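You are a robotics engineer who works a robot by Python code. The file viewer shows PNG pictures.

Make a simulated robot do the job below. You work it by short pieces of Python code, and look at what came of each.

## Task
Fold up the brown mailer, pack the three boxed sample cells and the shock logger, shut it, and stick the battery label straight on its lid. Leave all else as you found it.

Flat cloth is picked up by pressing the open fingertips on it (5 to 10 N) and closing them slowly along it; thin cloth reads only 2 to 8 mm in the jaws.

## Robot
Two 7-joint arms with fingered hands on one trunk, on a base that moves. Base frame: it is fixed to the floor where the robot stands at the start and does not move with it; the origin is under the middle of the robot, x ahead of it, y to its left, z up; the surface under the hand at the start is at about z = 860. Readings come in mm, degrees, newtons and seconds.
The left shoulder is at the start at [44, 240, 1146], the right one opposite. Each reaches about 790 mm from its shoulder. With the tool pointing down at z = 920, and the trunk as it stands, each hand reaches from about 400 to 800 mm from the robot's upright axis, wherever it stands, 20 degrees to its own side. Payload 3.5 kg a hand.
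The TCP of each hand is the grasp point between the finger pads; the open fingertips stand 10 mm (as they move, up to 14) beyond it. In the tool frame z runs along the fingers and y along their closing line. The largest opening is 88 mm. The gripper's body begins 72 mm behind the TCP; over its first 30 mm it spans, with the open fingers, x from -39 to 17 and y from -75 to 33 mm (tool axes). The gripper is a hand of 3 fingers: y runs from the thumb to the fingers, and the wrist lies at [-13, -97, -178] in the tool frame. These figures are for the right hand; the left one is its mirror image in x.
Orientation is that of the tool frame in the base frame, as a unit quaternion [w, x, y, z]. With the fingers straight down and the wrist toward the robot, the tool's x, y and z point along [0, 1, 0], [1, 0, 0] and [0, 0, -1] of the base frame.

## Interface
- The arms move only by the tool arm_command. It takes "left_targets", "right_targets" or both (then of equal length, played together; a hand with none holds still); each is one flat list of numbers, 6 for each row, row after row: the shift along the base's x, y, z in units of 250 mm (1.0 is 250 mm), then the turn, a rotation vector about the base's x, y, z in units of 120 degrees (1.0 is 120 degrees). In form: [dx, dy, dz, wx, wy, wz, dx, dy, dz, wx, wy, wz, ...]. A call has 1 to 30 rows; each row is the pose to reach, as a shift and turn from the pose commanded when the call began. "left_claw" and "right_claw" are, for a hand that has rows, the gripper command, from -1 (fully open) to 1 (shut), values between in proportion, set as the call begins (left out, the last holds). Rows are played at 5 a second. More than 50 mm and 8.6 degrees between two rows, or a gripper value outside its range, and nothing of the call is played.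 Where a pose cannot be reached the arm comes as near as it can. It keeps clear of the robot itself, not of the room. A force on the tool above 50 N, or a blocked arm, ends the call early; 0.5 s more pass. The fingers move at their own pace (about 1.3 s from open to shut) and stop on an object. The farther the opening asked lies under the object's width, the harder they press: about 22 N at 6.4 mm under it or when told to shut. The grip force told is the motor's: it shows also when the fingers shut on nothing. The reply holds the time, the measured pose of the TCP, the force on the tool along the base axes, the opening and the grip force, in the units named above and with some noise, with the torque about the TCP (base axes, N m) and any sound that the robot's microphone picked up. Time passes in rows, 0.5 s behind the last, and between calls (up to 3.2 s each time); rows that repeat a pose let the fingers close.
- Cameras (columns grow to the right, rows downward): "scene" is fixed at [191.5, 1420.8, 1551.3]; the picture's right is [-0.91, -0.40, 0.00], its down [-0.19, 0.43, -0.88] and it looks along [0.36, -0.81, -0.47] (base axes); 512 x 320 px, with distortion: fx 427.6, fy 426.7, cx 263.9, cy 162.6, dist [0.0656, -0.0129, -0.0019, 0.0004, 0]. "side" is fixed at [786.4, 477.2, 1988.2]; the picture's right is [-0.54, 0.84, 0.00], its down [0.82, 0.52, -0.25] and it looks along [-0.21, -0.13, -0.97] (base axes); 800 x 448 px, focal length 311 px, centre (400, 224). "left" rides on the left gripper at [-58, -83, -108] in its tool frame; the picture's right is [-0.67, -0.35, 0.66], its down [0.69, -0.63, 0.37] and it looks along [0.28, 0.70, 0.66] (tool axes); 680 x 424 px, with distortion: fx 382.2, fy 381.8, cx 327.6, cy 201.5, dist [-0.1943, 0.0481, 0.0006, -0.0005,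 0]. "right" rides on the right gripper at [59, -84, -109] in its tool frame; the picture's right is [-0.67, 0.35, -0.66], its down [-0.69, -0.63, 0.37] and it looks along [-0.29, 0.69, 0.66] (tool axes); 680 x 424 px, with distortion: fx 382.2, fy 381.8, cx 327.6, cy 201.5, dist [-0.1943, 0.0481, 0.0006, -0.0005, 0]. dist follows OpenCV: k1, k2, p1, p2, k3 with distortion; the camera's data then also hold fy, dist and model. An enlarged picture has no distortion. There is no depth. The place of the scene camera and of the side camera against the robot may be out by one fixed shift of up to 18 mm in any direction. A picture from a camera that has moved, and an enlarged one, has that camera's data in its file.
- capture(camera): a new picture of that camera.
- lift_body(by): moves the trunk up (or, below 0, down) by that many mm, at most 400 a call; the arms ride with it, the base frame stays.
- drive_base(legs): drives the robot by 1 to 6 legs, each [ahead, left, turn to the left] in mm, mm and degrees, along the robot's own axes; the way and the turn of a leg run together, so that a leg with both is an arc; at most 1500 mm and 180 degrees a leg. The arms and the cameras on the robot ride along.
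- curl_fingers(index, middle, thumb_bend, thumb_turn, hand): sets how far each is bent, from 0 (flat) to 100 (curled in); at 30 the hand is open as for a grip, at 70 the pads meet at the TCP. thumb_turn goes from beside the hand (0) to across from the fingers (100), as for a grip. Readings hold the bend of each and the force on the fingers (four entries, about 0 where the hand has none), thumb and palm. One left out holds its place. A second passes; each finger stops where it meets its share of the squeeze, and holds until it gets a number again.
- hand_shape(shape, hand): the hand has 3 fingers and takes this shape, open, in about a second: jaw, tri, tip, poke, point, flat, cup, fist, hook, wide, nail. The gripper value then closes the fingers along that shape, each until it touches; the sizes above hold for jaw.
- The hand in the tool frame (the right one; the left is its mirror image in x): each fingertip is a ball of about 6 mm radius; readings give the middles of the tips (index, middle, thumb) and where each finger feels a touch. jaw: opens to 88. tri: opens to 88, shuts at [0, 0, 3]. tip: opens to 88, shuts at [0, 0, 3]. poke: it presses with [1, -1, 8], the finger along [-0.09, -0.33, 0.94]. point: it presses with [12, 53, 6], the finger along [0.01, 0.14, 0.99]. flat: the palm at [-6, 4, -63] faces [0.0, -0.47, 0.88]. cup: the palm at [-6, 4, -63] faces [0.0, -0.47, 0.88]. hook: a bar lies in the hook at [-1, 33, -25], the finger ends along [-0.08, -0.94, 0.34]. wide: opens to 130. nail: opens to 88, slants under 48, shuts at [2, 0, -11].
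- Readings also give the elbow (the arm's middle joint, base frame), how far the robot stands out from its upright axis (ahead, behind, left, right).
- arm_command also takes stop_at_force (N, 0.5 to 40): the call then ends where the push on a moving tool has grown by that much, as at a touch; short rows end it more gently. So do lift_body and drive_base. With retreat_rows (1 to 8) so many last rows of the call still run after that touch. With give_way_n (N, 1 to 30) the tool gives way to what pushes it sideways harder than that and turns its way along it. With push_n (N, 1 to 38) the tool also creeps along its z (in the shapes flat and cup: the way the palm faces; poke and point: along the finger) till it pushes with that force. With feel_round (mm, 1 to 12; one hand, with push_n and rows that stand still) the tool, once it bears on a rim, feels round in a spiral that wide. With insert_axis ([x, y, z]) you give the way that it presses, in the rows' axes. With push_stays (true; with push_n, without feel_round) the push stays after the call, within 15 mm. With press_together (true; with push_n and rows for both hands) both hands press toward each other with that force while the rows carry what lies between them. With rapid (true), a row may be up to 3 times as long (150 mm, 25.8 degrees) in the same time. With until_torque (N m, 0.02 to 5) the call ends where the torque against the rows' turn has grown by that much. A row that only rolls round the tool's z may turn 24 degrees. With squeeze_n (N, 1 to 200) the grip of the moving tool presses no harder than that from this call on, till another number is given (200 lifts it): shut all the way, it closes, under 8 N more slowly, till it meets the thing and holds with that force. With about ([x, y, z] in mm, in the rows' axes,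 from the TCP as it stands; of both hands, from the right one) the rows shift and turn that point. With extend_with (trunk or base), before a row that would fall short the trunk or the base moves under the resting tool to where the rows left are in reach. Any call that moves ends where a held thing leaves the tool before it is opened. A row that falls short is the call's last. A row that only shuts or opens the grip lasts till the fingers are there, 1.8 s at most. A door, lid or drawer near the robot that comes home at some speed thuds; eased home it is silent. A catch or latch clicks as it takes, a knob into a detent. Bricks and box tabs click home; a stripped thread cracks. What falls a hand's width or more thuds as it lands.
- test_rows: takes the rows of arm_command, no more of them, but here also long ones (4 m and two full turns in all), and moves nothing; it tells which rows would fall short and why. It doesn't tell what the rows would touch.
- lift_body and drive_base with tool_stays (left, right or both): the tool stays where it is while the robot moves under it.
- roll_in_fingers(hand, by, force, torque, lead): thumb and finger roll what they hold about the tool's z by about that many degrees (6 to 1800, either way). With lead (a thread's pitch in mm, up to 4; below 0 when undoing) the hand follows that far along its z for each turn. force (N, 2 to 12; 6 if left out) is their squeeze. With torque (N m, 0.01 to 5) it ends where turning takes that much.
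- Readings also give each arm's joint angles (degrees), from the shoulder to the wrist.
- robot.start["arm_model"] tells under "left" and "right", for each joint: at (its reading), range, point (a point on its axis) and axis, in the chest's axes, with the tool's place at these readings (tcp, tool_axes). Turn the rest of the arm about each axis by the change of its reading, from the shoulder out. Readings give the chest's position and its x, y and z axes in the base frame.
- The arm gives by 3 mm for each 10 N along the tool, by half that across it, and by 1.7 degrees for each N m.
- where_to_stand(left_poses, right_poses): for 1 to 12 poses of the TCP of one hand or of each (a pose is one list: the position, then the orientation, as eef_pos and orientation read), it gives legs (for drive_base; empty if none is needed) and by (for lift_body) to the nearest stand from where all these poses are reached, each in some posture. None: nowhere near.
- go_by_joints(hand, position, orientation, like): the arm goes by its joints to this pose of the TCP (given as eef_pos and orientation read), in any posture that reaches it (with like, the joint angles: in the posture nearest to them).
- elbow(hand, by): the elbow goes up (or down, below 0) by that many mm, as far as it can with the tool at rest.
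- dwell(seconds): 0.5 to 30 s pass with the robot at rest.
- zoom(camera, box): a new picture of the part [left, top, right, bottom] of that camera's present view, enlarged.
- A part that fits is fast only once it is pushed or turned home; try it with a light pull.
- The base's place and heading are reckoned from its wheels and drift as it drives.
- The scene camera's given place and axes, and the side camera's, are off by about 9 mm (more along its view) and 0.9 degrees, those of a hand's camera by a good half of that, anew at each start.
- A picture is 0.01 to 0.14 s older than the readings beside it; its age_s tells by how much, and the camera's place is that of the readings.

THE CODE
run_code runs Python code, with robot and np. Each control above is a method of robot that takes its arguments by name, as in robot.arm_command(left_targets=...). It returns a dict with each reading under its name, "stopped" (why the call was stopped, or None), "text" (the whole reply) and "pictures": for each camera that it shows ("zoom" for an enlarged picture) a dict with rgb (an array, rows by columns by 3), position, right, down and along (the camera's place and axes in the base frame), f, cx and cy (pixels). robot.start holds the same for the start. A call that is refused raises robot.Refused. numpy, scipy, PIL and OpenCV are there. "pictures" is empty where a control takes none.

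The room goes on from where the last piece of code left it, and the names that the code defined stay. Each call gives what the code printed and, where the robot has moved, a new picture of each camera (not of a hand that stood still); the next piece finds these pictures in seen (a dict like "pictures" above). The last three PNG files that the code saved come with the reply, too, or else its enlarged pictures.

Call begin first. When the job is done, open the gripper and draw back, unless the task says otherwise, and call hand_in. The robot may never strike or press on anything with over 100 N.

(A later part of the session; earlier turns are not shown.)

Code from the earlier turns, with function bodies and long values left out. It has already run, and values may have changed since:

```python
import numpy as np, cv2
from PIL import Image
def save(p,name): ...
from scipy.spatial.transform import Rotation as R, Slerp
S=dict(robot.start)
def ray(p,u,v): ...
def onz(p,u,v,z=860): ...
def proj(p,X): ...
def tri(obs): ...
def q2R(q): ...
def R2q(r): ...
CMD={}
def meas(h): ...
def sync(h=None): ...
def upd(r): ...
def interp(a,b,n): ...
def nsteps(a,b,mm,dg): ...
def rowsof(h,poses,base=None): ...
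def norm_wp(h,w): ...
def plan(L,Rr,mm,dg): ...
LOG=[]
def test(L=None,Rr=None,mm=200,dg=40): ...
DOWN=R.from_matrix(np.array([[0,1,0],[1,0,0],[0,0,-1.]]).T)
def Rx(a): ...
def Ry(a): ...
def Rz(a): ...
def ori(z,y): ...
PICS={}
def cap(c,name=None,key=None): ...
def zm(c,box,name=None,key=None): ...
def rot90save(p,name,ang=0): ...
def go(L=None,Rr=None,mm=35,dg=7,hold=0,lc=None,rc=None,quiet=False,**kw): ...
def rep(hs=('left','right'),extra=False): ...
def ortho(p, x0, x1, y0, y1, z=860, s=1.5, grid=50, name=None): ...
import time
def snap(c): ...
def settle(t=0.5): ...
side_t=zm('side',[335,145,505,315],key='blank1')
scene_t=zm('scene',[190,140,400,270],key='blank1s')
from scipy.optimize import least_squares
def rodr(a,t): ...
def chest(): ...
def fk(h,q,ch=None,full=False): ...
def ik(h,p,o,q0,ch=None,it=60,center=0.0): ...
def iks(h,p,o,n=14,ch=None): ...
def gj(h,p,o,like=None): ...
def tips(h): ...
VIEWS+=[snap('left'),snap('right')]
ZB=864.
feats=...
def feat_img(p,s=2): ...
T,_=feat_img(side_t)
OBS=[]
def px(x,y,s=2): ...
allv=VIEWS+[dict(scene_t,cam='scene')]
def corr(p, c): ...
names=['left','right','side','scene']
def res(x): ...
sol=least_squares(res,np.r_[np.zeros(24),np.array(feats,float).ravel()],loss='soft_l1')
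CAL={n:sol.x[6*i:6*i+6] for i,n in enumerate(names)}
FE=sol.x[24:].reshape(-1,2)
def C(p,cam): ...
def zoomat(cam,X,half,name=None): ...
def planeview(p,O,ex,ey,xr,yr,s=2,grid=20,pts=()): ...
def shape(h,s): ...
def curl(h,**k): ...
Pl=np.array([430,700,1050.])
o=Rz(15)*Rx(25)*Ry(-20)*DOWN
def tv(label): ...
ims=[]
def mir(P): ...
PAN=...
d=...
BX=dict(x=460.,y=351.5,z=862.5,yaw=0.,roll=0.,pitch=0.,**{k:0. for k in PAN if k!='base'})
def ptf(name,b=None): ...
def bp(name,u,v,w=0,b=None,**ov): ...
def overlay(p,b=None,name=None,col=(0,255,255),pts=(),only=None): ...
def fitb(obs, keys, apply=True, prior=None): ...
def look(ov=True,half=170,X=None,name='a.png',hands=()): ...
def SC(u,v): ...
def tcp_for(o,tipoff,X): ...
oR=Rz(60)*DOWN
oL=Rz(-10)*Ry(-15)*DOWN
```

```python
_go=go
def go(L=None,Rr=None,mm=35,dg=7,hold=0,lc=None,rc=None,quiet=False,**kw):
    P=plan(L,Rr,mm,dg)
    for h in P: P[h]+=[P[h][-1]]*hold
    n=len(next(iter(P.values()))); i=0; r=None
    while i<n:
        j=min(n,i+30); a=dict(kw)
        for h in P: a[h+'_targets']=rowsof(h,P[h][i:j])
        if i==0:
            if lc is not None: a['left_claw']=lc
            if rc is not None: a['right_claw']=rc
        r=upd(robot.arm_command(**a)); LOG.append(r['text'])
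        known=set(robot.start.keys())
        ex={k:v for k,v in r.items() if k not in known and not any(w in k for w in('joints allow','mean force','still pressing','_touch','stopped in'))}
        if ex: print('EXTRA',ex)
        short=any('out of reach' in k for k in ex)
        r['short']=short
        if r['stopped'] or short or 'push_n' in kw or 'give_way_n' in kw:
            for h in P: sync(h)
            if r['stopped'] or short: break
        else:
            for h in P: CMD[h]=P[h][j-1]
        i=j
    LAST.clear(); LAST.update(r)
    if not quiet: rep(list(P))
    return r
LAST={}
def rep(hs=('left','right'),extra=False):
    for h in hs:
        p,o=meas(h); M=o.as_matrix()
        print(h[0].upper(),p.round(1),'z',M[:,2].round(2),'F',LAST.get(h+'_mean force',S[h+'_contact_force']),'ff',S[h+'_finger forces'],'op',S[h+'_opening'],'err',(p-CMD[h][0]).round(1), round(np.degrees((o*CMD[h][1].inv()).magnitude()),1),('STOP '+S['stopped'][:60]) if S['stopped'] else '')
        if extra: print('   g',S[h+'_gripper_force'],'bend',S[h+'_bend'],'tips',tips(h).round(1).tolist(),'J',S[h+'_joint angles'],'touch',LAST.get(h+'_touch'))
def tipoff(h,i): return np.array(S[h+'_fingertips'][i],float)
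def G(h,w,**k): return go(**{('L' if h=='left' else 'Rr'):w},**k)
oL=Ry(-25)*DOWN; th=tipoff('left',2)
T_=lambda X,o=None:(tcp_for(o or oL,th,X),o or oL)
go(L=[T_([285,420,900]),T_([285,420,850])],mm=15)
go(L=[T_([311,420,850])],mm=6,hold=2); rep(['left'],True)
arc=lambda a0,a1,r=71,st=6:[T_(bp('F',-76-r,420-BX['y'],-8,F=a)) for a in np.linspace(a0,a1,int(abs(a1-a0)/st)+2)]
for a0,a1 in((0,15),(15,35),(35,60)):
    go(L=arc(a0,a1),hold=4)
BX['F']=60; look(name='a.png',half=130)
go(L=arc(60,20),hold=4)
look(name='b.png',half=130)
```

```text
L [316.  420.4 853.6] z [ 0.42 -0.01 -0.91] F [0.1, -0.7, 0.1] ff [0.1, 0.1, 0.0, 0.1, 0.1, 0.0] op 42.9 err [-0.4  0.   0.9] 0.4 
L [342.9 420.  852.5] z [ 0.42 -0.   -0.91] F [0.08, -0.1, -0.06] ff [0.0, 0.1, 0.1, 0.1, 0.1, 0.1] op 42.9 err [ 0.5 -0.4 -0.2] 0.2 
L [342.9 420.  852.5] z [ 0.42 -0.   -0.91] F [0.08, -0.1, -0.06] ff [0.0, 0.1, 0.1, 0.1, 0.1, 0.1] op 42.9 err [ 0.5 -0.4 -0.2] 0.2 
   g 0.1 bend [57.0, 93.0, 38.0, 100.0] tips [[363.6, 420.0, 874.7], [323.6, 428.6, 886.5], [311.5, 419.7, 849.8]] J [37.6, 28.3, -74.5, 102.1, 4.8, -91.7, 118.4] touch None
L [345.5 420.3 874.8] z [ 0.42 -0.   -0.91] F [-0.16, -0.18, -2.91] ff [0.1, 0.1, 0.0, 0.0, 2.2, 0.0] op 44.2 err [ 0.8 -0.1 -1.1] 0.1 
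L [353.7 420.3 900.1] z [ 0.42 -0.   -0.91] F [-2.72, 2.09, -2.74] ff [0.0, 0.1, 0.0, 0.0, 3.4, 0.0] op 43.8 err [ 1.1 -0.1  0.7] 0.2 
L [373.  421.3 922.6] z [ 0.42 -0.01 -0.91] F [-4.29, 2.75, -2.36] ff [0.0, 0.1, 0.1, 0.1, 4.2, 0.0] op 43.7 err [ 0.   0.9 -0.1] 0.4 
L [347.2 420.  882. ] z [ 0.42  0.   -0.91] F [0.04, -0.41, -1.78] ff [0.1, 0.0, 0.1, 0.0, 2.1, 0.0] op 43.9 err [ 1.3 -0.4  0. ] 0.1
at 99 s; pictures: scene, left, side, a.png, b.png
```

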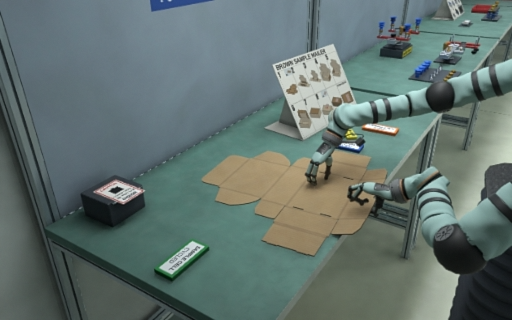

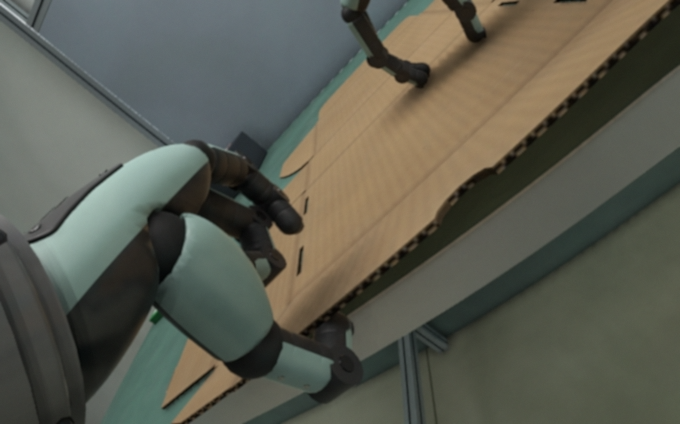

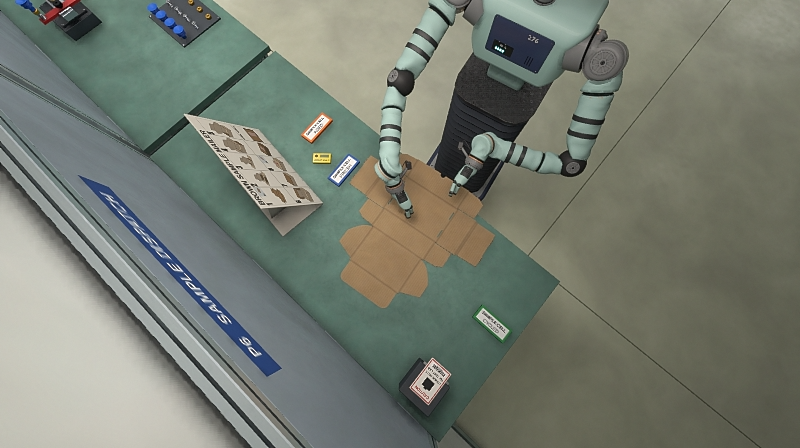

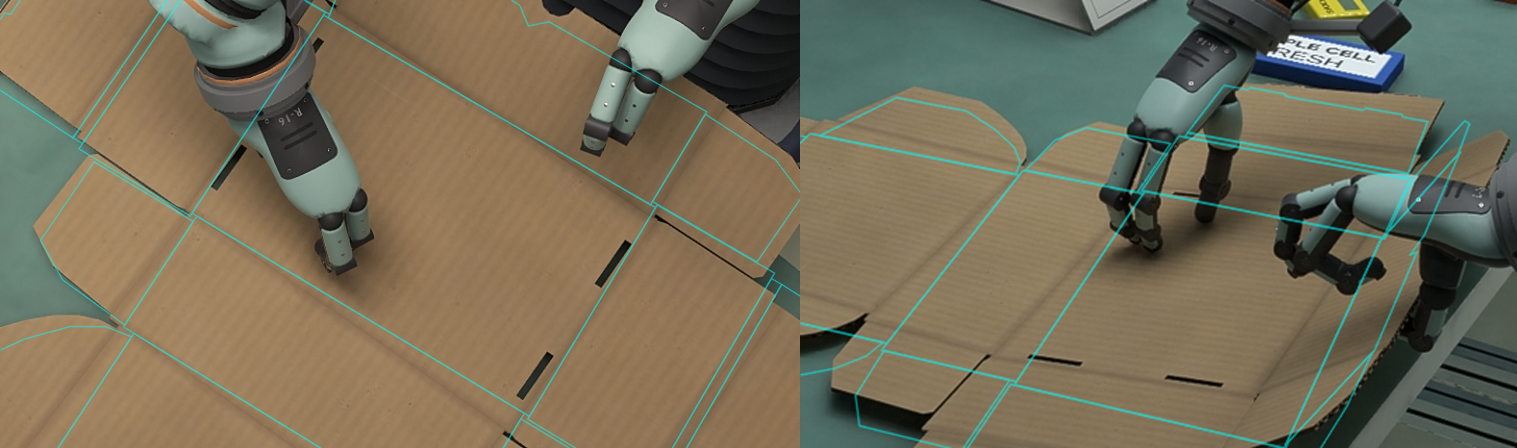

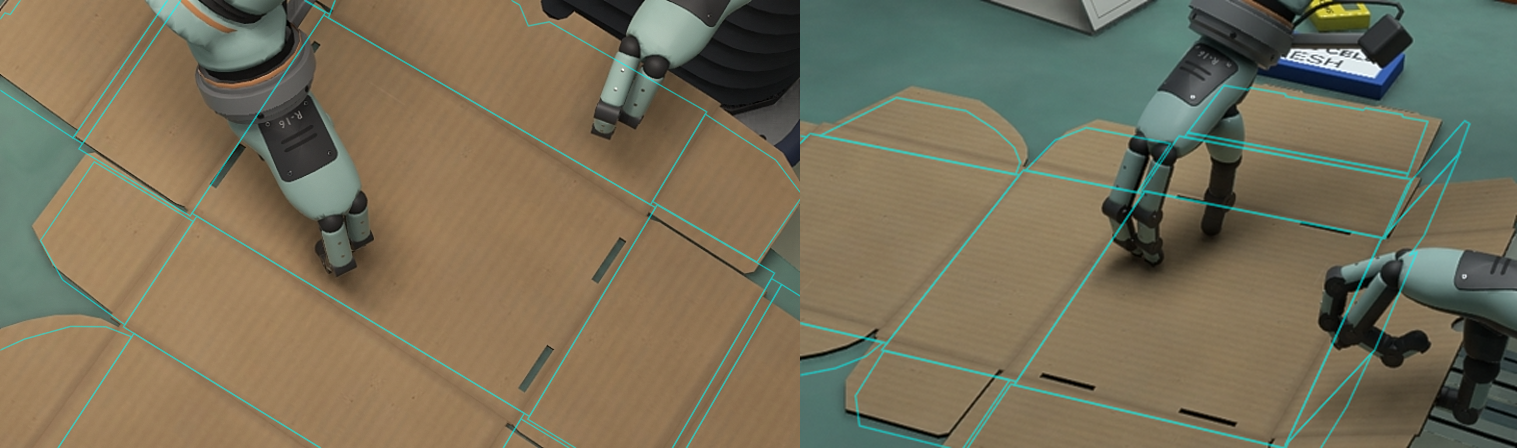

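```python
go(L=arc(20,0)+[T_([311,420,848]),T_([280,420,848])],hold=2)
go(Rr=(CMD['right'][0]+[0,0,25],None),mm=8,rc=-1)
from matplotlib.path import Path as MPath
```

```text
L [310.2 419.4 853.1] z [ 0.42 -0.   -0.91] F [-0.22, 0.11, 1.14] ff [1.1, 0.0, 0.1, 0.0, 0.0, 0.1] op 44.5 err [-1.2 -1.   2.4] 0.2 
R [493.9 297.6 893.8] z [-0. -0. -1.] F [-1.0, 0.6, -0.3] ff [0.1, 0.1, 0.1, 0.1, 0.1, 0.0] op 86.3 err [ 0.8 -2.  -4.3] 0.4 
Traceback (most recent call last):
  File "code17", line 4, in <module>
    from matplotlib.path import Path as MPath
ModuleNotFoundError: No module named 'matplotlib'
at 103 s; pictures: scene, right, left, side
```

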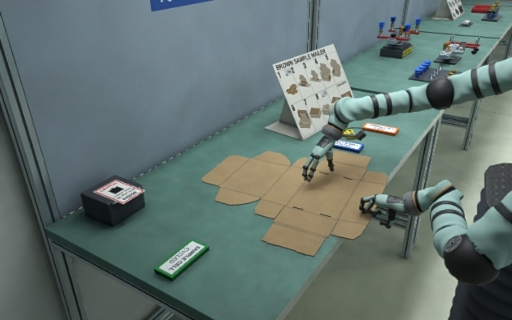

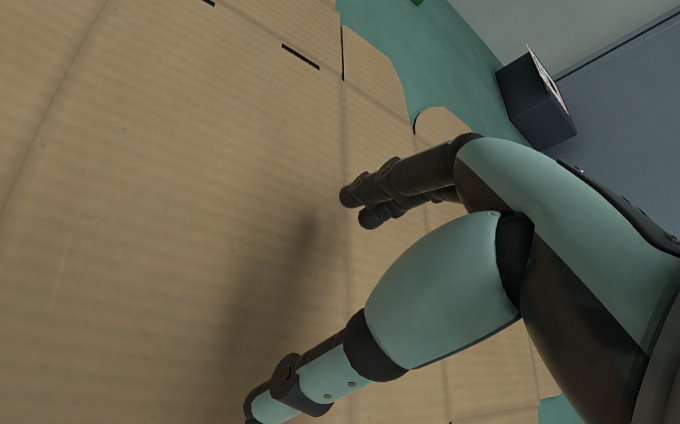

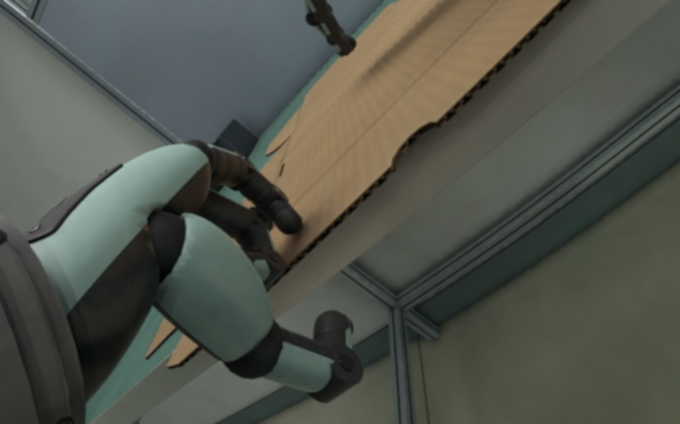

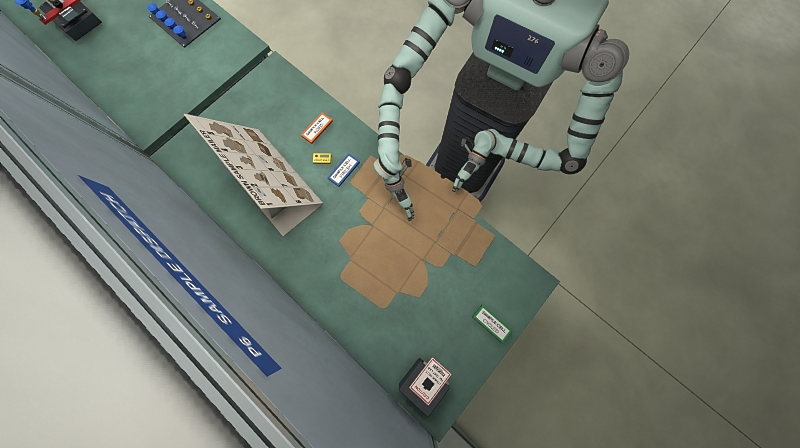

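```python
def inpoly(P,pts):
    P=np.array(P,float); x,y=pts[:,0],pts[:,1]; c=np.zeros(len(pts),bool)
    for i in range(len(P)):
        a,b=P[i],P[i-1]
        if a[1]==b[1]: continue
        c^=((a[1]>y)!=(b[1]>y))&(x<(b[0]-a[0])*(y-a[1])/(b[1]-a[1])+a[0])
    return c
def onhinge(n,a,b):
    for m,(par,hp,d,_) in PAN.items():
        if hp is None or (m!=n and par!=n): continue
        if abs(np.dot(np.array(a)-hp,d))<.1 and abs(np.dot(np.array(b)-hp,d))<.1: return True
    return False
SAMP={}
for n,(par,hp,d,P) in PAN.items():
    pts=[];tg=[];wt=[]
    polys=[P]+([[(sx*25,sy*112),(sx*56,sy*112)] for sx in(1,-1) for sy in (1,-1)] if False else [])
    for i in range(len(P)):
        a,b=np.array(P[i],float),np.array(P[(i+1)%len(P)],float); L=np.linalg.norm(b-a)
        k=int(L/7)
        for t in (np.arange(k)+.5)/max(k,1): pts.append(np.r_[a+(b-a)*t,0]); tg.append(np.r_[(b-a)/L,0]); wt.append(0.6 if onhinge(n,a,b) else 1)
    if pts: SAMP[n]=(np.array(pts),np.array(tg),np.array(wt))
def armcaps():
    out=[]
    for h in('left','right'):
        p,o=meas(h); s=1 if h=='right' else -1; T=lambda x,y,z:p+o.apply([s*x,y,z])
        _,_,pts,_=fk(h,S[h+'_joint angles'],full=True); tp=tips(h)
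        out+=[(pts[1],pts[3],55),(pts[3],pts[4],50),(pts[4],pts[5],45),(pts[5],T(-13,-55,-120),44),(T(-8,-45,-105),T(0,25,-68),24),(T(0,30,-65),tp[0],15),(T(-9,30,-65),tp[1],15),(T(0,-25,-75),tp[2],15),(T(59,-84,-115),T(50,-84,-125),26)]
    return out
def visible(cam,X,b,caps):
    D=cam-X; L=np.linalg.norm(D,axis=1); D=D/L[:,None]; vis=np.ones(len(X),bool)
    for n in PAN:
        Rm,t=ptf(n,b); x=(X-t)@Rm; d=D@Rm
        with np.errstate(all='ignore'): s=-x[:,2]/d[:,2]
        ok=(s>4)&(s<L)&(np.abs(x[:,2])>1.0)
        if ok.any():
            i=np.where(ok)[0]; vis[i[inpoly(PAN[n][3],(x[i]+d[i]*s[i,None])[:,:2])]]=False
    for a,c,r in caps:
        for q in np.linspace(a,c,max(2,int(np.linalg.norm(c-a)/r*1.5)+1)):
            s=np.clip(((q-X)*D).sum(1),0,L); vis&=np.linalg.norm(X+D*s[:,None]-q,axis=1)>r
    return vis
from scipy.ndimage import map_coordinates
def prep(p):
    im=np.asarray(p['rgb']).astype(np.float32); im=cv2.GaussianBlur(im,(0,0),1.0)
    ch=[np.log(im.mean(2)+12)*1.0,2.0*np.log((im[...,0]+12)/(im[...,1]+12))]
    Jxx=Jxy=Jyy=0
    for c in ch:
        gx=cv2.Sobel(c,cv2.CV_32F,1,0)/8;gy=cv2.Sobel(c,cv2.CV_32F,0,1)/8; Jxx=Jxx+gx*gx;Jxy=Jxy+gx*gy;Jyy=Jyy+gy*gy
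    m=np.sqrt(Jxx+Jyy)+1e-9; w=np.tanh(np.maximum(m-0.004,0)/0.03)/m**2
    p['_E']={s:[cv2.GaussianBlur(J*w,(0,0),s)*np.sqrt(s) for J in (Jxx,Jxy,Jyy)] for s in (1.2,3.5)}
    p.setdefault('caps',armcaps())
def desc(n):
    return [n]+[k for m,v in PAN.items() if v[0]==n for k in desc(m)]
def escore(pics,b,panels,sig,vis=None):
    Xs=[];Ts=[];Ws=[]
    for n in panels:
        if n not in SAMP: continue
        Rm,t=ptf(n,b); a,tg,w=SAMP[n]; Xs.append(a@Rm.T+t);Ts.append(tg@Rm.T);Ws.append(w)
    X=np.vstack(Xs);Tg=np.vstack(Ts);Wt=np.concatenate(Ws); tot=0; vo=[]
    for k,p in enumerate(pics):
        v=vis[k] if vis is not None else visible(p['position'],X,b,p['caps'])&((X-p['position'])@p['along']>0.6*np.linalg.norm(X-p['position'],axis=1))
        vo.append(v)
        if not v.any(): continue
        uv=proj(p,X[v]); t=proj(p,X[v]+Tg[v])-uv; t/=np.linalg.norm(t,axis=1)[:,None]+1e-9; nx,ny=-t[:,1],t[:,0]
        E=[map_coordinates(J,[uv[:,1],uv[:,0]],order=1,cval=0) for J in p['_E'][sig]]
        e=E[0]*nx*nx+2*E[1]*nx*ny+E[2]*ny*ny; tt=E[0]+E[2]
        tot+=(Wt[v]*np.maximum(2*e-tt,0)).sum()
    return tot,vo
def scan(pics,key,lo,hi,step,panels=None,sig=3.5):
    panels=panels or (desc(key) if key in PAN else list(PAN))
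    xs=np.arange(lo,hi+1e-6,step); sc=[escore(pics,dict(BX,**{key:x}),panels,sig)[0] for x in xs]
    BX[key]=float(xs[int(np.argmax(sc))]); return BX[key]
from scipy.optimize import minimize
def refine(pics,keys,panels=None,sigs=(3.5,1.2)):
    panels=panels or list(PAN)
    sc=np.array([1. if k in('x','y','z') else (0.4 if k in('yaw','roll','pitch') else 1.) for k in keys])
    for sig in sigs:
        _,vis=escore(pics,BX,panels,sig); x0=np.array([BX[k] for k in keys])
        f=lambda d:-escore(pics,dict(BX,**dict(zip(keys,x0+d*sc))),panels,sig,vis)[0]+0.004*(d**2).sum()
        s=minimize(f,np.zeros(len(keys)),method='BFGS',options=dict(eps=0.15,maxiter=25))
        BX.update(dict(zip(keys,(x0+s.x*sc).tolist())))
def pb(): print({k:round(v,1) for k,v in BX.items() if abs(v)>0.01})
def grab(half=200,X=None,hands=('left','right')):
    X=np.array([BX['x']+40,BX['y'],900]) if X is None else np.array(X,float)
    ps=[zoomat('side',X,half),zoomat('scene',X,half)]+[dict(C(cap(h),h),cam=h) for h in hands]
    for p in ps: prep(p)
    PICS['g']=ps; return ps
def show(ps=None,name='a.png',ov=True,pts=()):
    ps=ps or PICS['g']; caps=None; ims=[]
    for p in ps:
        im=np.ascontiguousarray(np.asarray(p['rgb']).astype(np.uint8)).copy()
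        k=448/im.shape[0]; im=cv2.resize(im,None,fx=k,fy=k,interpolation=cv2.INTER_CUBIC)
        if ov:
            X=np.vstack([SAMP[n][0]@ptf(n)[0].T+ptf(n)[1] for n in SAMP]); v=visible(p['position'],X,BX,[])&((X-p['position'])@p['along']>0.6*np.linalg.norm(X-p['position'],axis=1))
            for u,w in (proj(p,X[v])+.5)*k-.5:
                if abs(u)<2000 and abs(w)<2000: cv2.circle(im,(int(u*16),int(w*16)),14,(0,255,255),-1,cv2.LINE_AA,4)
        for X in pts:
            u,w=(proj(p,X)[0]+.5)*k-.5
            if abs(u)<2000 and abs(w)<2000: cv2.circle(im,(int(u),int(w)),4,(255,0,0),1)
        ims.append(im)
    rows=[np.hstack(ims[i:i+2]) for i in range(0,len(ims),2)]; W=max(r.shape[1] for r in rows)
    Image.fromarray(np.vstack([np.pad(r,((0,0),(0,W-r.shape[1]),(0,0))) for r in rows])).save(name)
t0=time.time()
ps=grab(half=260); BX['F']=0
for _ in range(2):
    scan(ps,'yaw',-8,8,1); scan(ps,'x',440,480,3); scan(ps,'y',330,370,3)
refine(ps,['x','y','yaw']); scan(ps,'F',0,40,2); refine(ps,['x','y','yaw','F','B']); pb(); show(); print(time.time()-t0)
```

```text
{'x': 464.1, 'y': 346.9, 'z': 862.5, 'yaw': -2.7, 'F': 4.6, 'B': 0.2}
36.2415497303009
at 103 s; pictures: a.png
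```

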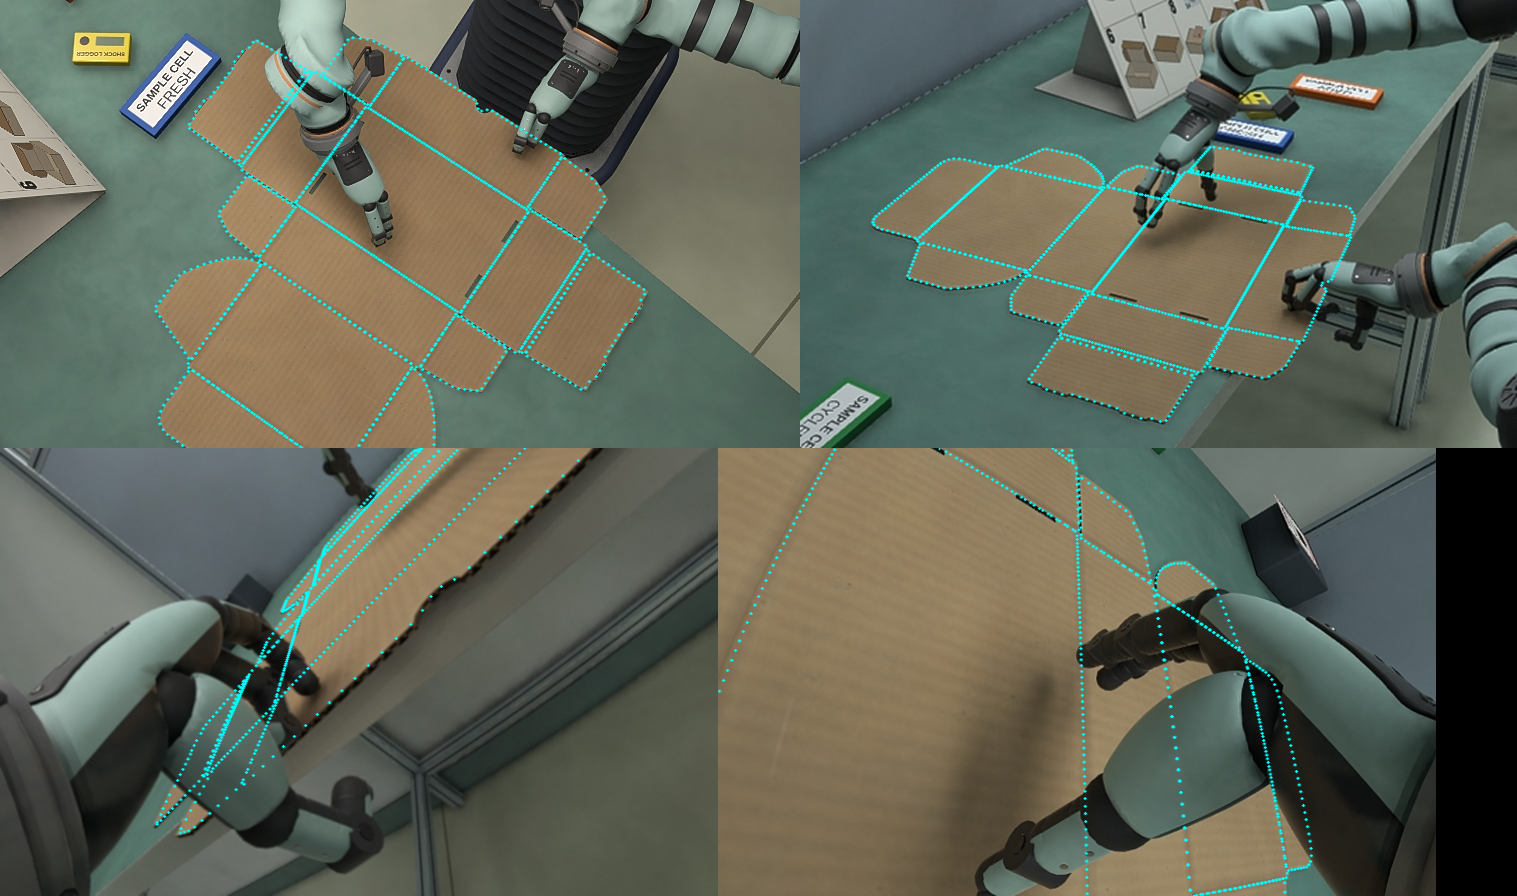

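```python
def Wd(u,v,w): return Rz(BX['yaw']).apply([u,v,0])+[BX['x'],BX['y'],ZB+w]
def Ob(o): return Rz(BX['yaw'])*o
go(L=[T_([262,420,850])],mm=10)
oR=Ob(Ry(15)*Rz(85)*DOWN)
go(Rr=[(Wd(-12,-40,40),oR)])
go(Rr=[(Wd(-12,-40,12),oR)],mm=8,hold=2)
r=go(Rr=(None,None),hold=7,push_n=18,push_stays=True,insert_axis=[0,0,-1]); rep(['right'],True)
vL=78
oL=Ob(Ry(-25)*DOWN)
arc=lambda a0,a1,r=71,st=6:[T_(bp('F',-76-r,vL,-8,F=a)) for a in np.linspace(a0,a1,int(abs(a1-a0)/st)+2)]
go(L=[T_(bp('F',-190,vL,-8,F=3)),T_(bp('F',-147,vL,-8,F=3))],mm=8)
for a0,a1 in((3,25),(25,50),(50,75),(75,100)):
    go(L=arc(a0,a1),hold=4); rep(['right'])
BX['F']=100; ps=grab(); show(name='a.png')
for a0,a1 in((100,85),(85,70),(70,55),(55,40)):
    go(L=arc(a0,a1),hold=4)
ps=grab(); scan(ps,'F',20,100,3); refine(ps,['x','y','yaw','F'],sigs=(1.2,)); pb(); show(name='b.png')
```

```text
L [294.8 420.9 854.4] z [ 0.42 -0.   -0.91] F [-0.5, 0.6, 0.3] ff [0.4, 0.0, 0.0, 0.0, 0.0, 0.0] op 44.0 err [1.4 0.5 1.7] 0.2 
EXTRA {'right hand out of reach, approached as far as the arm can': 'row 4 (row 4: the arm is stretched; short by 5.0 mm and 4.0 degrees)'}
R [458.8 306.6 898.2] z [-0.22  0.01 -0.97] F [0.4, 0.7, -0.3] ff [0.0, 0.0, 0.0, 0.0, 0.2, 0.0] op 86.3 err [0. 0. 0.] 0.0 
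EXTRA {'right hand out of reach, approached as far as the arm can': 'row 1 (row 1: the arm is stretched; short by 6.0 mm and 1.0 degrees)'}
R [457.  305.9 897. ] z [-0.22  0.01 -0.97] F [-0.5, -0.4, -0.4] ff [0.0, 0.0, 0.0, 0.0, 0.0, 0.0] op 86.3 err [0. 0. 0.] 0.0 
EXTRA {'right hand out of reach, approached as far as the arm can': 'row 1 (row 1: the arm is stretched; short by 0.0 mm and 0.0 degrees)'}
R [455.2 305.4 891.9] z [-0.22  0.01 -0.97] F [0.3, -0.9, -0.1] ff [0.1, 0.1, 0.0, 0.0, 0.1, 0.0] op 86.3 err [0. 0. 0.] 0.0 
R [455.2 305.4 891.9] z [-0.22  0.01 -0.97] F [0.3, -0.9, -0.1] ff [0.1, 0.1, 0.0, 0.0, 0.1, 0.0] op 86.3 err [0. 0. 0.] 0.0 
   g 0.0 bend [30.0, 30.0, 32.0, 97.0] tips [[458.7, 354.7, 890.4], [473.6, 352.6, 885.2], [446.6, 256.7, 892.2]] J [71.6, 8.8, -38.8, 11.2, 115.3, -87.9, -47.7] touch None
L [352.9 431.9 860.6] z [ 0.42 -0.02 -0.91] F [0.6, 0.3, -0.4] ff [0.0, 0.1, 0.0, 0.0, 0.3, 0.1] op 43.8 err [ 0.9  1.3 -0.3] 0.2 
L [356.7 430.7 887.3] z [ 0.42 -0.02 -0.9 ] F [-0.35, 0.61, -0.61] ff [0.0, 0.0, 0.1, 0.0, 0.5, 0.1] op 43.5 err [ 1.1  0.2 -0.7] 0.3 
R [455.7 305.7 892.1] z [-0.22  0.01 -0.97] F [0.01, -0.12, 0.1] ff [0.1, 0.0, 0.0, 0.0, 0.1, 0.1] op 86.3 err [0.5 0.3 0.2] 0.2 
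L [371.9 430.8 912.6] z [ 0.42 -0.02 -0.9 ] F [-0.98, 0.77, -1.18] ff [0.0, 0.1, 0.1, 0.0, 1.7, 0.1] op 43.5 err [ 0.4  1.1 -1.9] 0.3 
R [457.1 306.5 893. ] z [-0.22  0.01 -0.97] F [1.09, -0.27, 1.77] ff [0.0, 2.2, 0.0, 0.0, 0.0, 0.0] op 83.6 err [1.9 1.1 1.1] 0.2 
L [396.4 429.2 930.4] z [ 0.42 -0.02 -0.9 ] F [-3.47, 1.12, -2.31] ff [0.1, 0.0, 0.0, 0.1, 3.6, 0.1] op 43.1 err [-0.8  0.7 -1.3] 0.3 
R [457.3 307.  893.2] z [-0.22  0.02 -0.98] F [3.21, -0.77, 4.42] ff [0.0, 4.7, 0.0, 0.0, 0.1, 0.0] op 87.9 err [2.1 1.6 1.3] 0.4 
L [427.1 428.  935. ] z [ 0.42 -0.02 -0.91] F [-3.62, 1.72, -3.35] ff [0.0, 0.1, 0.0, 0.0, 4.7, 0.0] op 43.7 err [-0.6  0.9 -1.5] 0.3 
R [458.5 305.5 895.1] z [-0.22  0.02 -0.98] F [3.56, -0.94, 5.83] ff [0.0, 5.8, 0.1, 0.1, 0.0, 0.1] op 87.7 err [3.3 0.1 3.2] 0.6 
L [408.4 430.1 935.3] z [ 0.43 -0.02 -0.9 ] F [-0.46, 0.34, -2.14] ff [0.0, 0.1, 0.1, 0.0, 1.8, 0.0] op 43.7 err [-0.7  2.1  0. ] 0.4 
L [392.  430.3 928. ] z [ 0.42 -0.02 -0.91] F [-0.07, -0.21, 0.07] ff [0.0, 0.1, 0.0, 0.0, 0.0, 0.1] op 44.2 err [ 0.5  1.5 -1.2] 0.3 
L [375.8 431.2 917.7] z [ 0.42 -0.02 -0.91] F [0.14, 0.09, -0.02] ff [0.0, 0.0, 0.0, 0.0, 0.0, 0.0] op 44.2 err [-0.2  1.7 -1.1] 0.3 
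L [363.5 430.3 903.9] z [ 0.42 -0.02 -0.91] F [0.13, 0.18, 0.08] ff [0.0, 0.1, 0.0, 0.1, 0.1, 0.0] op 44.2 err [-0.3  0.2 -0.8] 0.3 
{'x': 464.1, 'y': 337.1, 'z': 862.5, 'yaw': -1.9, 'F': 52.8, 'B': 0.2}
at 125 s; pictures: scene, right, left, side, a.png, b.png
```

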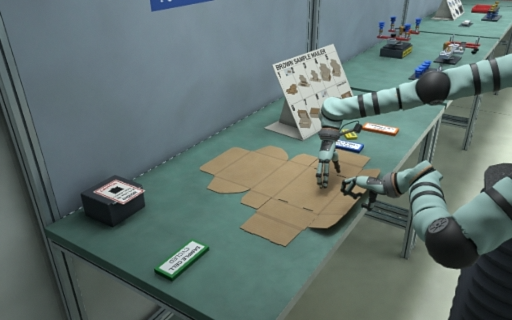

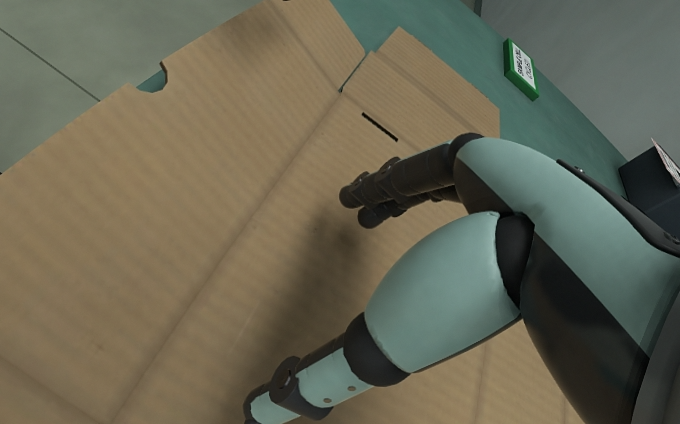

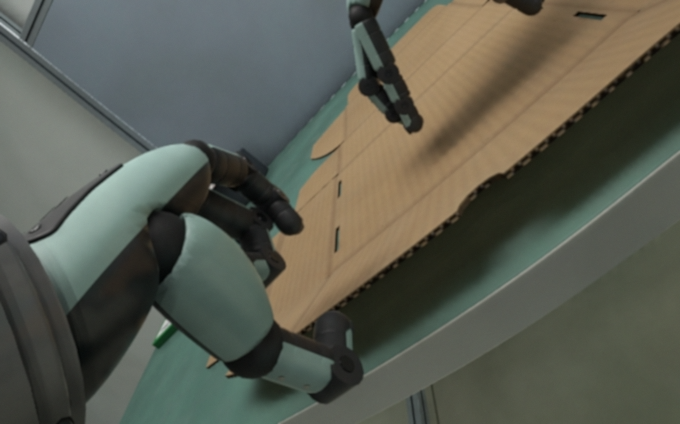

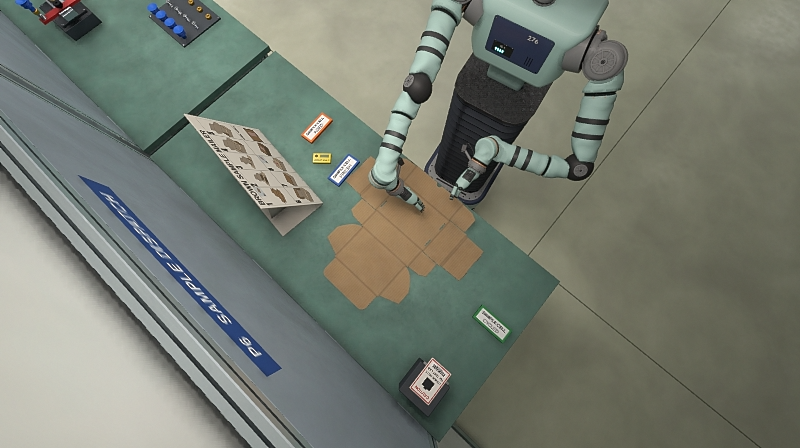

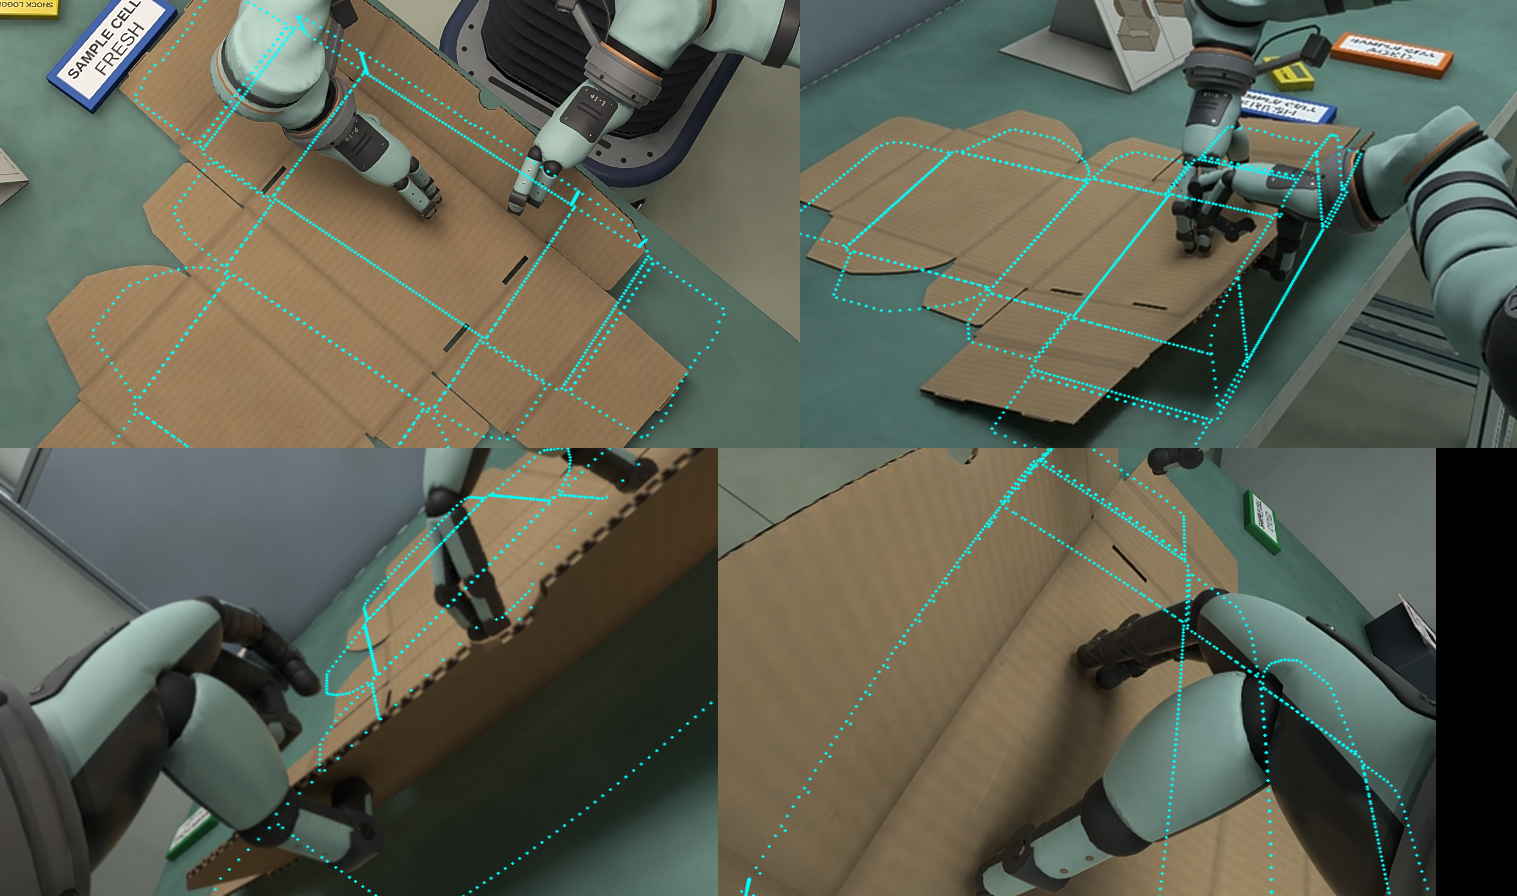

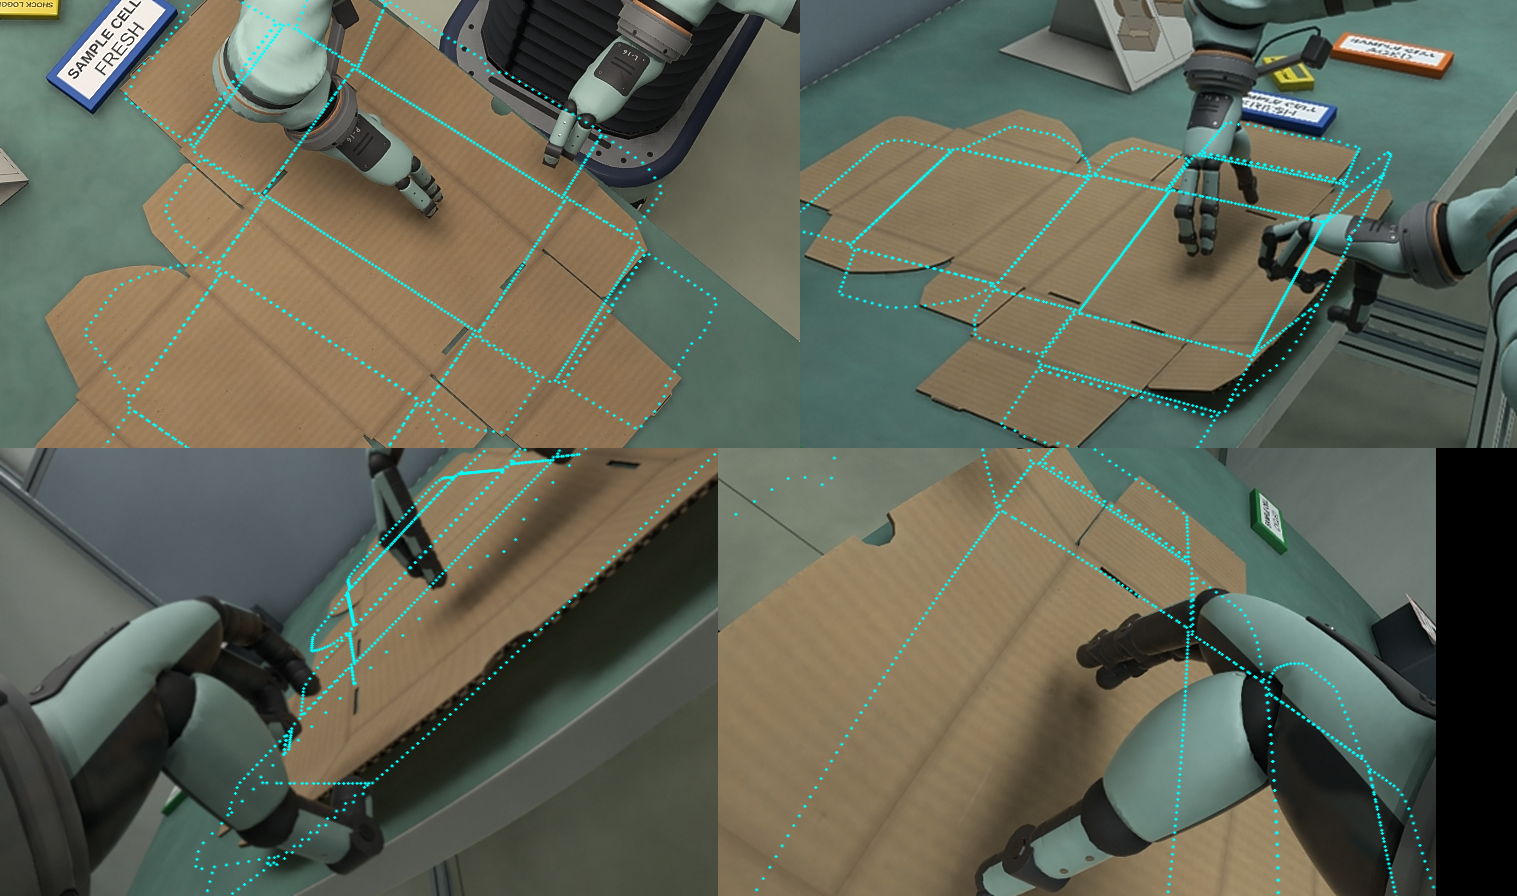

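```python
class Short(Exception): pass
_go2=go
def go(L=None,Rr=None,soft=False,**kw):
    r=_go2(L=L,Rr=Rr,**kw)
    if not soft and (r['short'] or (r['stopped'] and 'stop_at_force' not in kw)): raise Short(str(r['stopped']))
    return r
sync()
go(L=[(CMD['left'][0]+[-45,0,0],None),(CMD['left'][0]+[-45,60,110],None)],Rr=[(CMD['right'][0]+[-10,0,40],None),([420,220,1000],Rz(45)*DOWN)])
import os; print(os.cpu_count())
try:
    from threadpoolctl import threadpool_limits; threadpool_limits(1); print('tp ok')
except Exception as e: print(e)
cv2.setNumThreads(1)
t0=time.time()
ps=grab(half=260)
sd=ps[0]; ortho(sd,300,900,0,700,z=ZB,s=1.5,name='b.png'); print(time.time()-t0)
```

```text
L [ 320.4  489.5 1015.2] z [ 0.42 -0.02 -0.91] F [0.3, -0.7, -0.8] ff [0.1, 0.0, 0.0, 0.1, 0.0, 0.1] op 44.2 err [ 1.9 -0.8  1.3] 0.0 
R [ 417.3  218.9 1002.1] z [ 0.  0. -1.] F [1.3, 0.0, 0.0] ff [0.1, 0.0, 0.0, 0.0, 0.0, 0.0] op 87.9 err [-2.7 -1.1  2.1] 0.3 
2
No module named 'threadpoolctl'
10.469335794448853
at 127 s; pictures: scene, right, left, side, b.png
```

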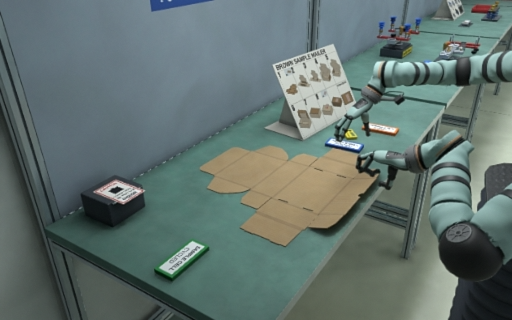

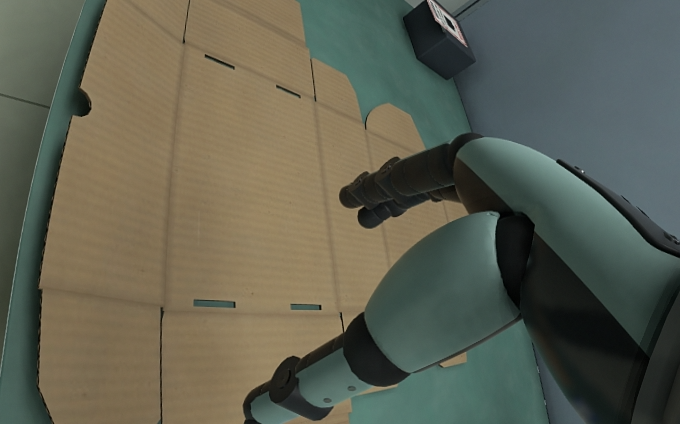

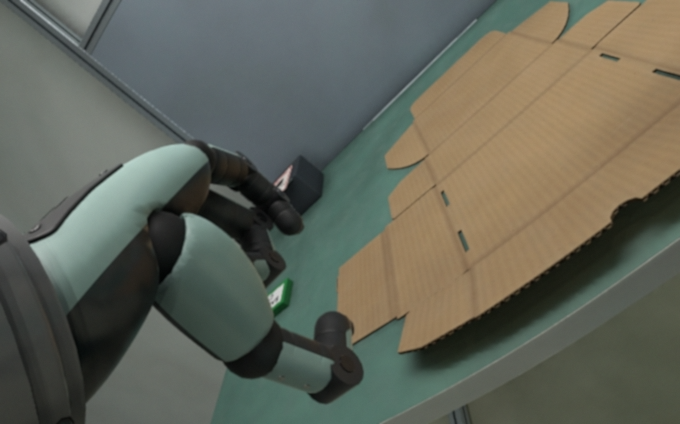

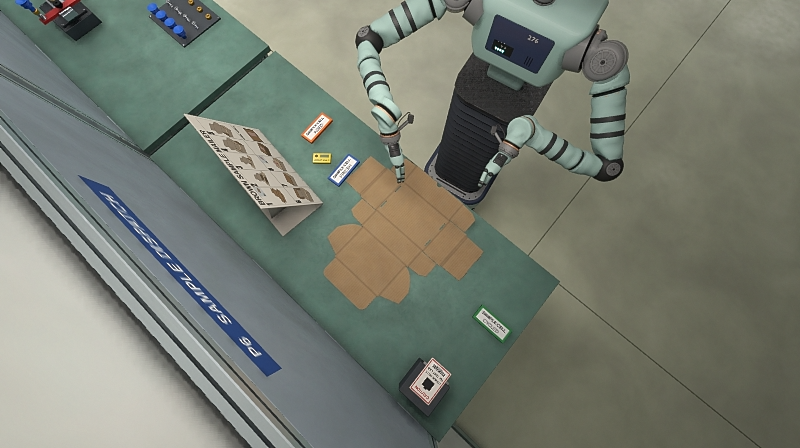

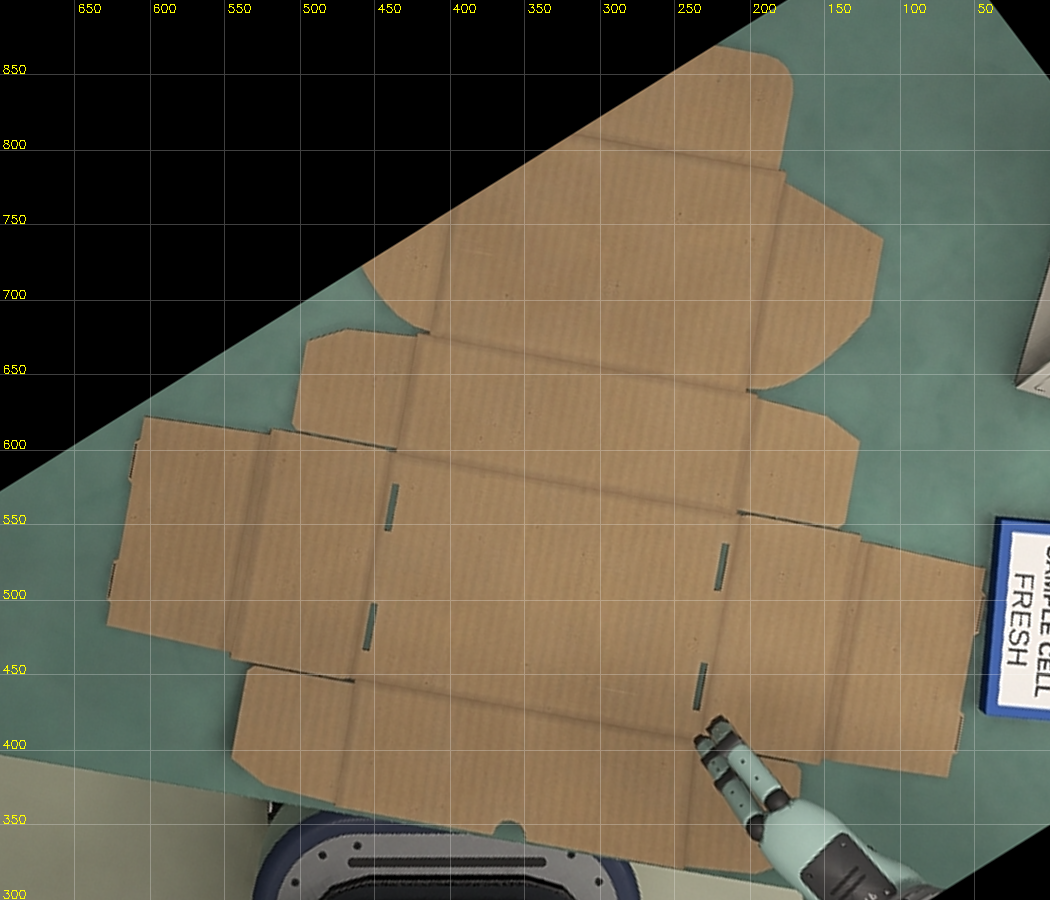

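```python
BX.update(x=501,y=334,yaw=-10,F=22,B=0)
refine(ps,['x','y','yaw']); scan(ps,'F',10,40,2); refine(ps,['x','y','yaw','F']); pb()
def drive(legs,**k):
    r=upd(robot.drive_base(legs=legs,**k)); sync(); LAST.clear(); print('base',S['robot x, y, heading'],S['stopped']); return r
def lift(by,**k):
    r=upd(robot.lift_body(by=by,**k)); sync(); LAST.clear(); print('chest',S['chest position'],S['stopped']); return r
go(L=([340,560,1070],Rz(-25)*Ry(-10)*DOWN),Rr=([340,200,1070],Rz(35)*Ry(-10)*DOWN))
lift(-50)
drive([[115,105,0],[0,0,-10]])
settle(1)
ps=grab(half=260); b0=dict(BX)
refine(ps[2:],['x','y','yaw']); pb(); bh=dict(BX); BX.update(b0); refine(ps[:2],['x','y','yaw']); pb(); show(); rep(extra=True)
```

```text
{'x': 502.1, 'y': 334.1, 'z': 862.5, 'yaw': -10.3, 'F': 19.0}
L [ 343.   558.6 1072.3] z [ 0.16 -0.07 -0.99] F [0.5, 0.1, -0.2] ff [0.0, 0.1, 0.0, 0.0, 0.1, 0.1] op 44.2 err [ 3.  -1.4  2.3] 0.2 
R [ 337.7  198.1 1073.3] z [ 0.14  0.1  -0.98] F [-0.3, -0.2, -0.3] ff [0.0, 0.0, 0.1, 0.0, 0.1, 0.0] op 87.9 err [-2.3 -1.9  3.3] 0.3 
chest [-111.3, 366.6, 1203.1] None
base [3.5, 471.0, -9.8] None
{'x': 502.1, 'y': 334.1, 'z': 862.5, 'yaw': -10.3, 'F': 19.0}
{'x': 502.3, 'y': 335.5, 'z': 862.5, 'yaw': -10.3, 'F': 19.0}
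L [ 476.9  584.2 1020.4] z [ 0.14 -0.1  -0.99] F [0.1, 0.6, -0.5] ff [0.0, 0.0, 0.0, 0.0, 0.0, 0.1] op 44.2 err [0.4 0.2 0. ] 0.3 
   g 0.0 bend [58.0, 93.0, 38.0, 100.0] tips [[497.4, 570.2, 1036.3], [472.2, 597.0, 1059.5], [451.8, 602.1, 1026.6]] J [49.8, 76.7, -45.8, 132.5, 67.9, -66.8, 68.3] touch None
R [ 413.5  229.3 1019.6] z [ 0.16  0.07 -0.98] F [0.3, 0.2, 0.0] ff [0.1, 0.0, 0.0, 0.1, 0.0, 0.0] op 87.9 err [ 1.2  0.5 -1.3] 0.2 
   g 0.0 bend [30.0, 30.0, 30.0, 97.0] tips [[455.3, 254.5, 1027.0], [462.3, 242.3, 1025.0], [369.5, 209.4, 1010.2]] J [48.4, 72.8, -42.8, 130.6, 73.0, -64.6, 55.6] touch None
at 133 s; pictures: scene, right, left, side, a.png
```

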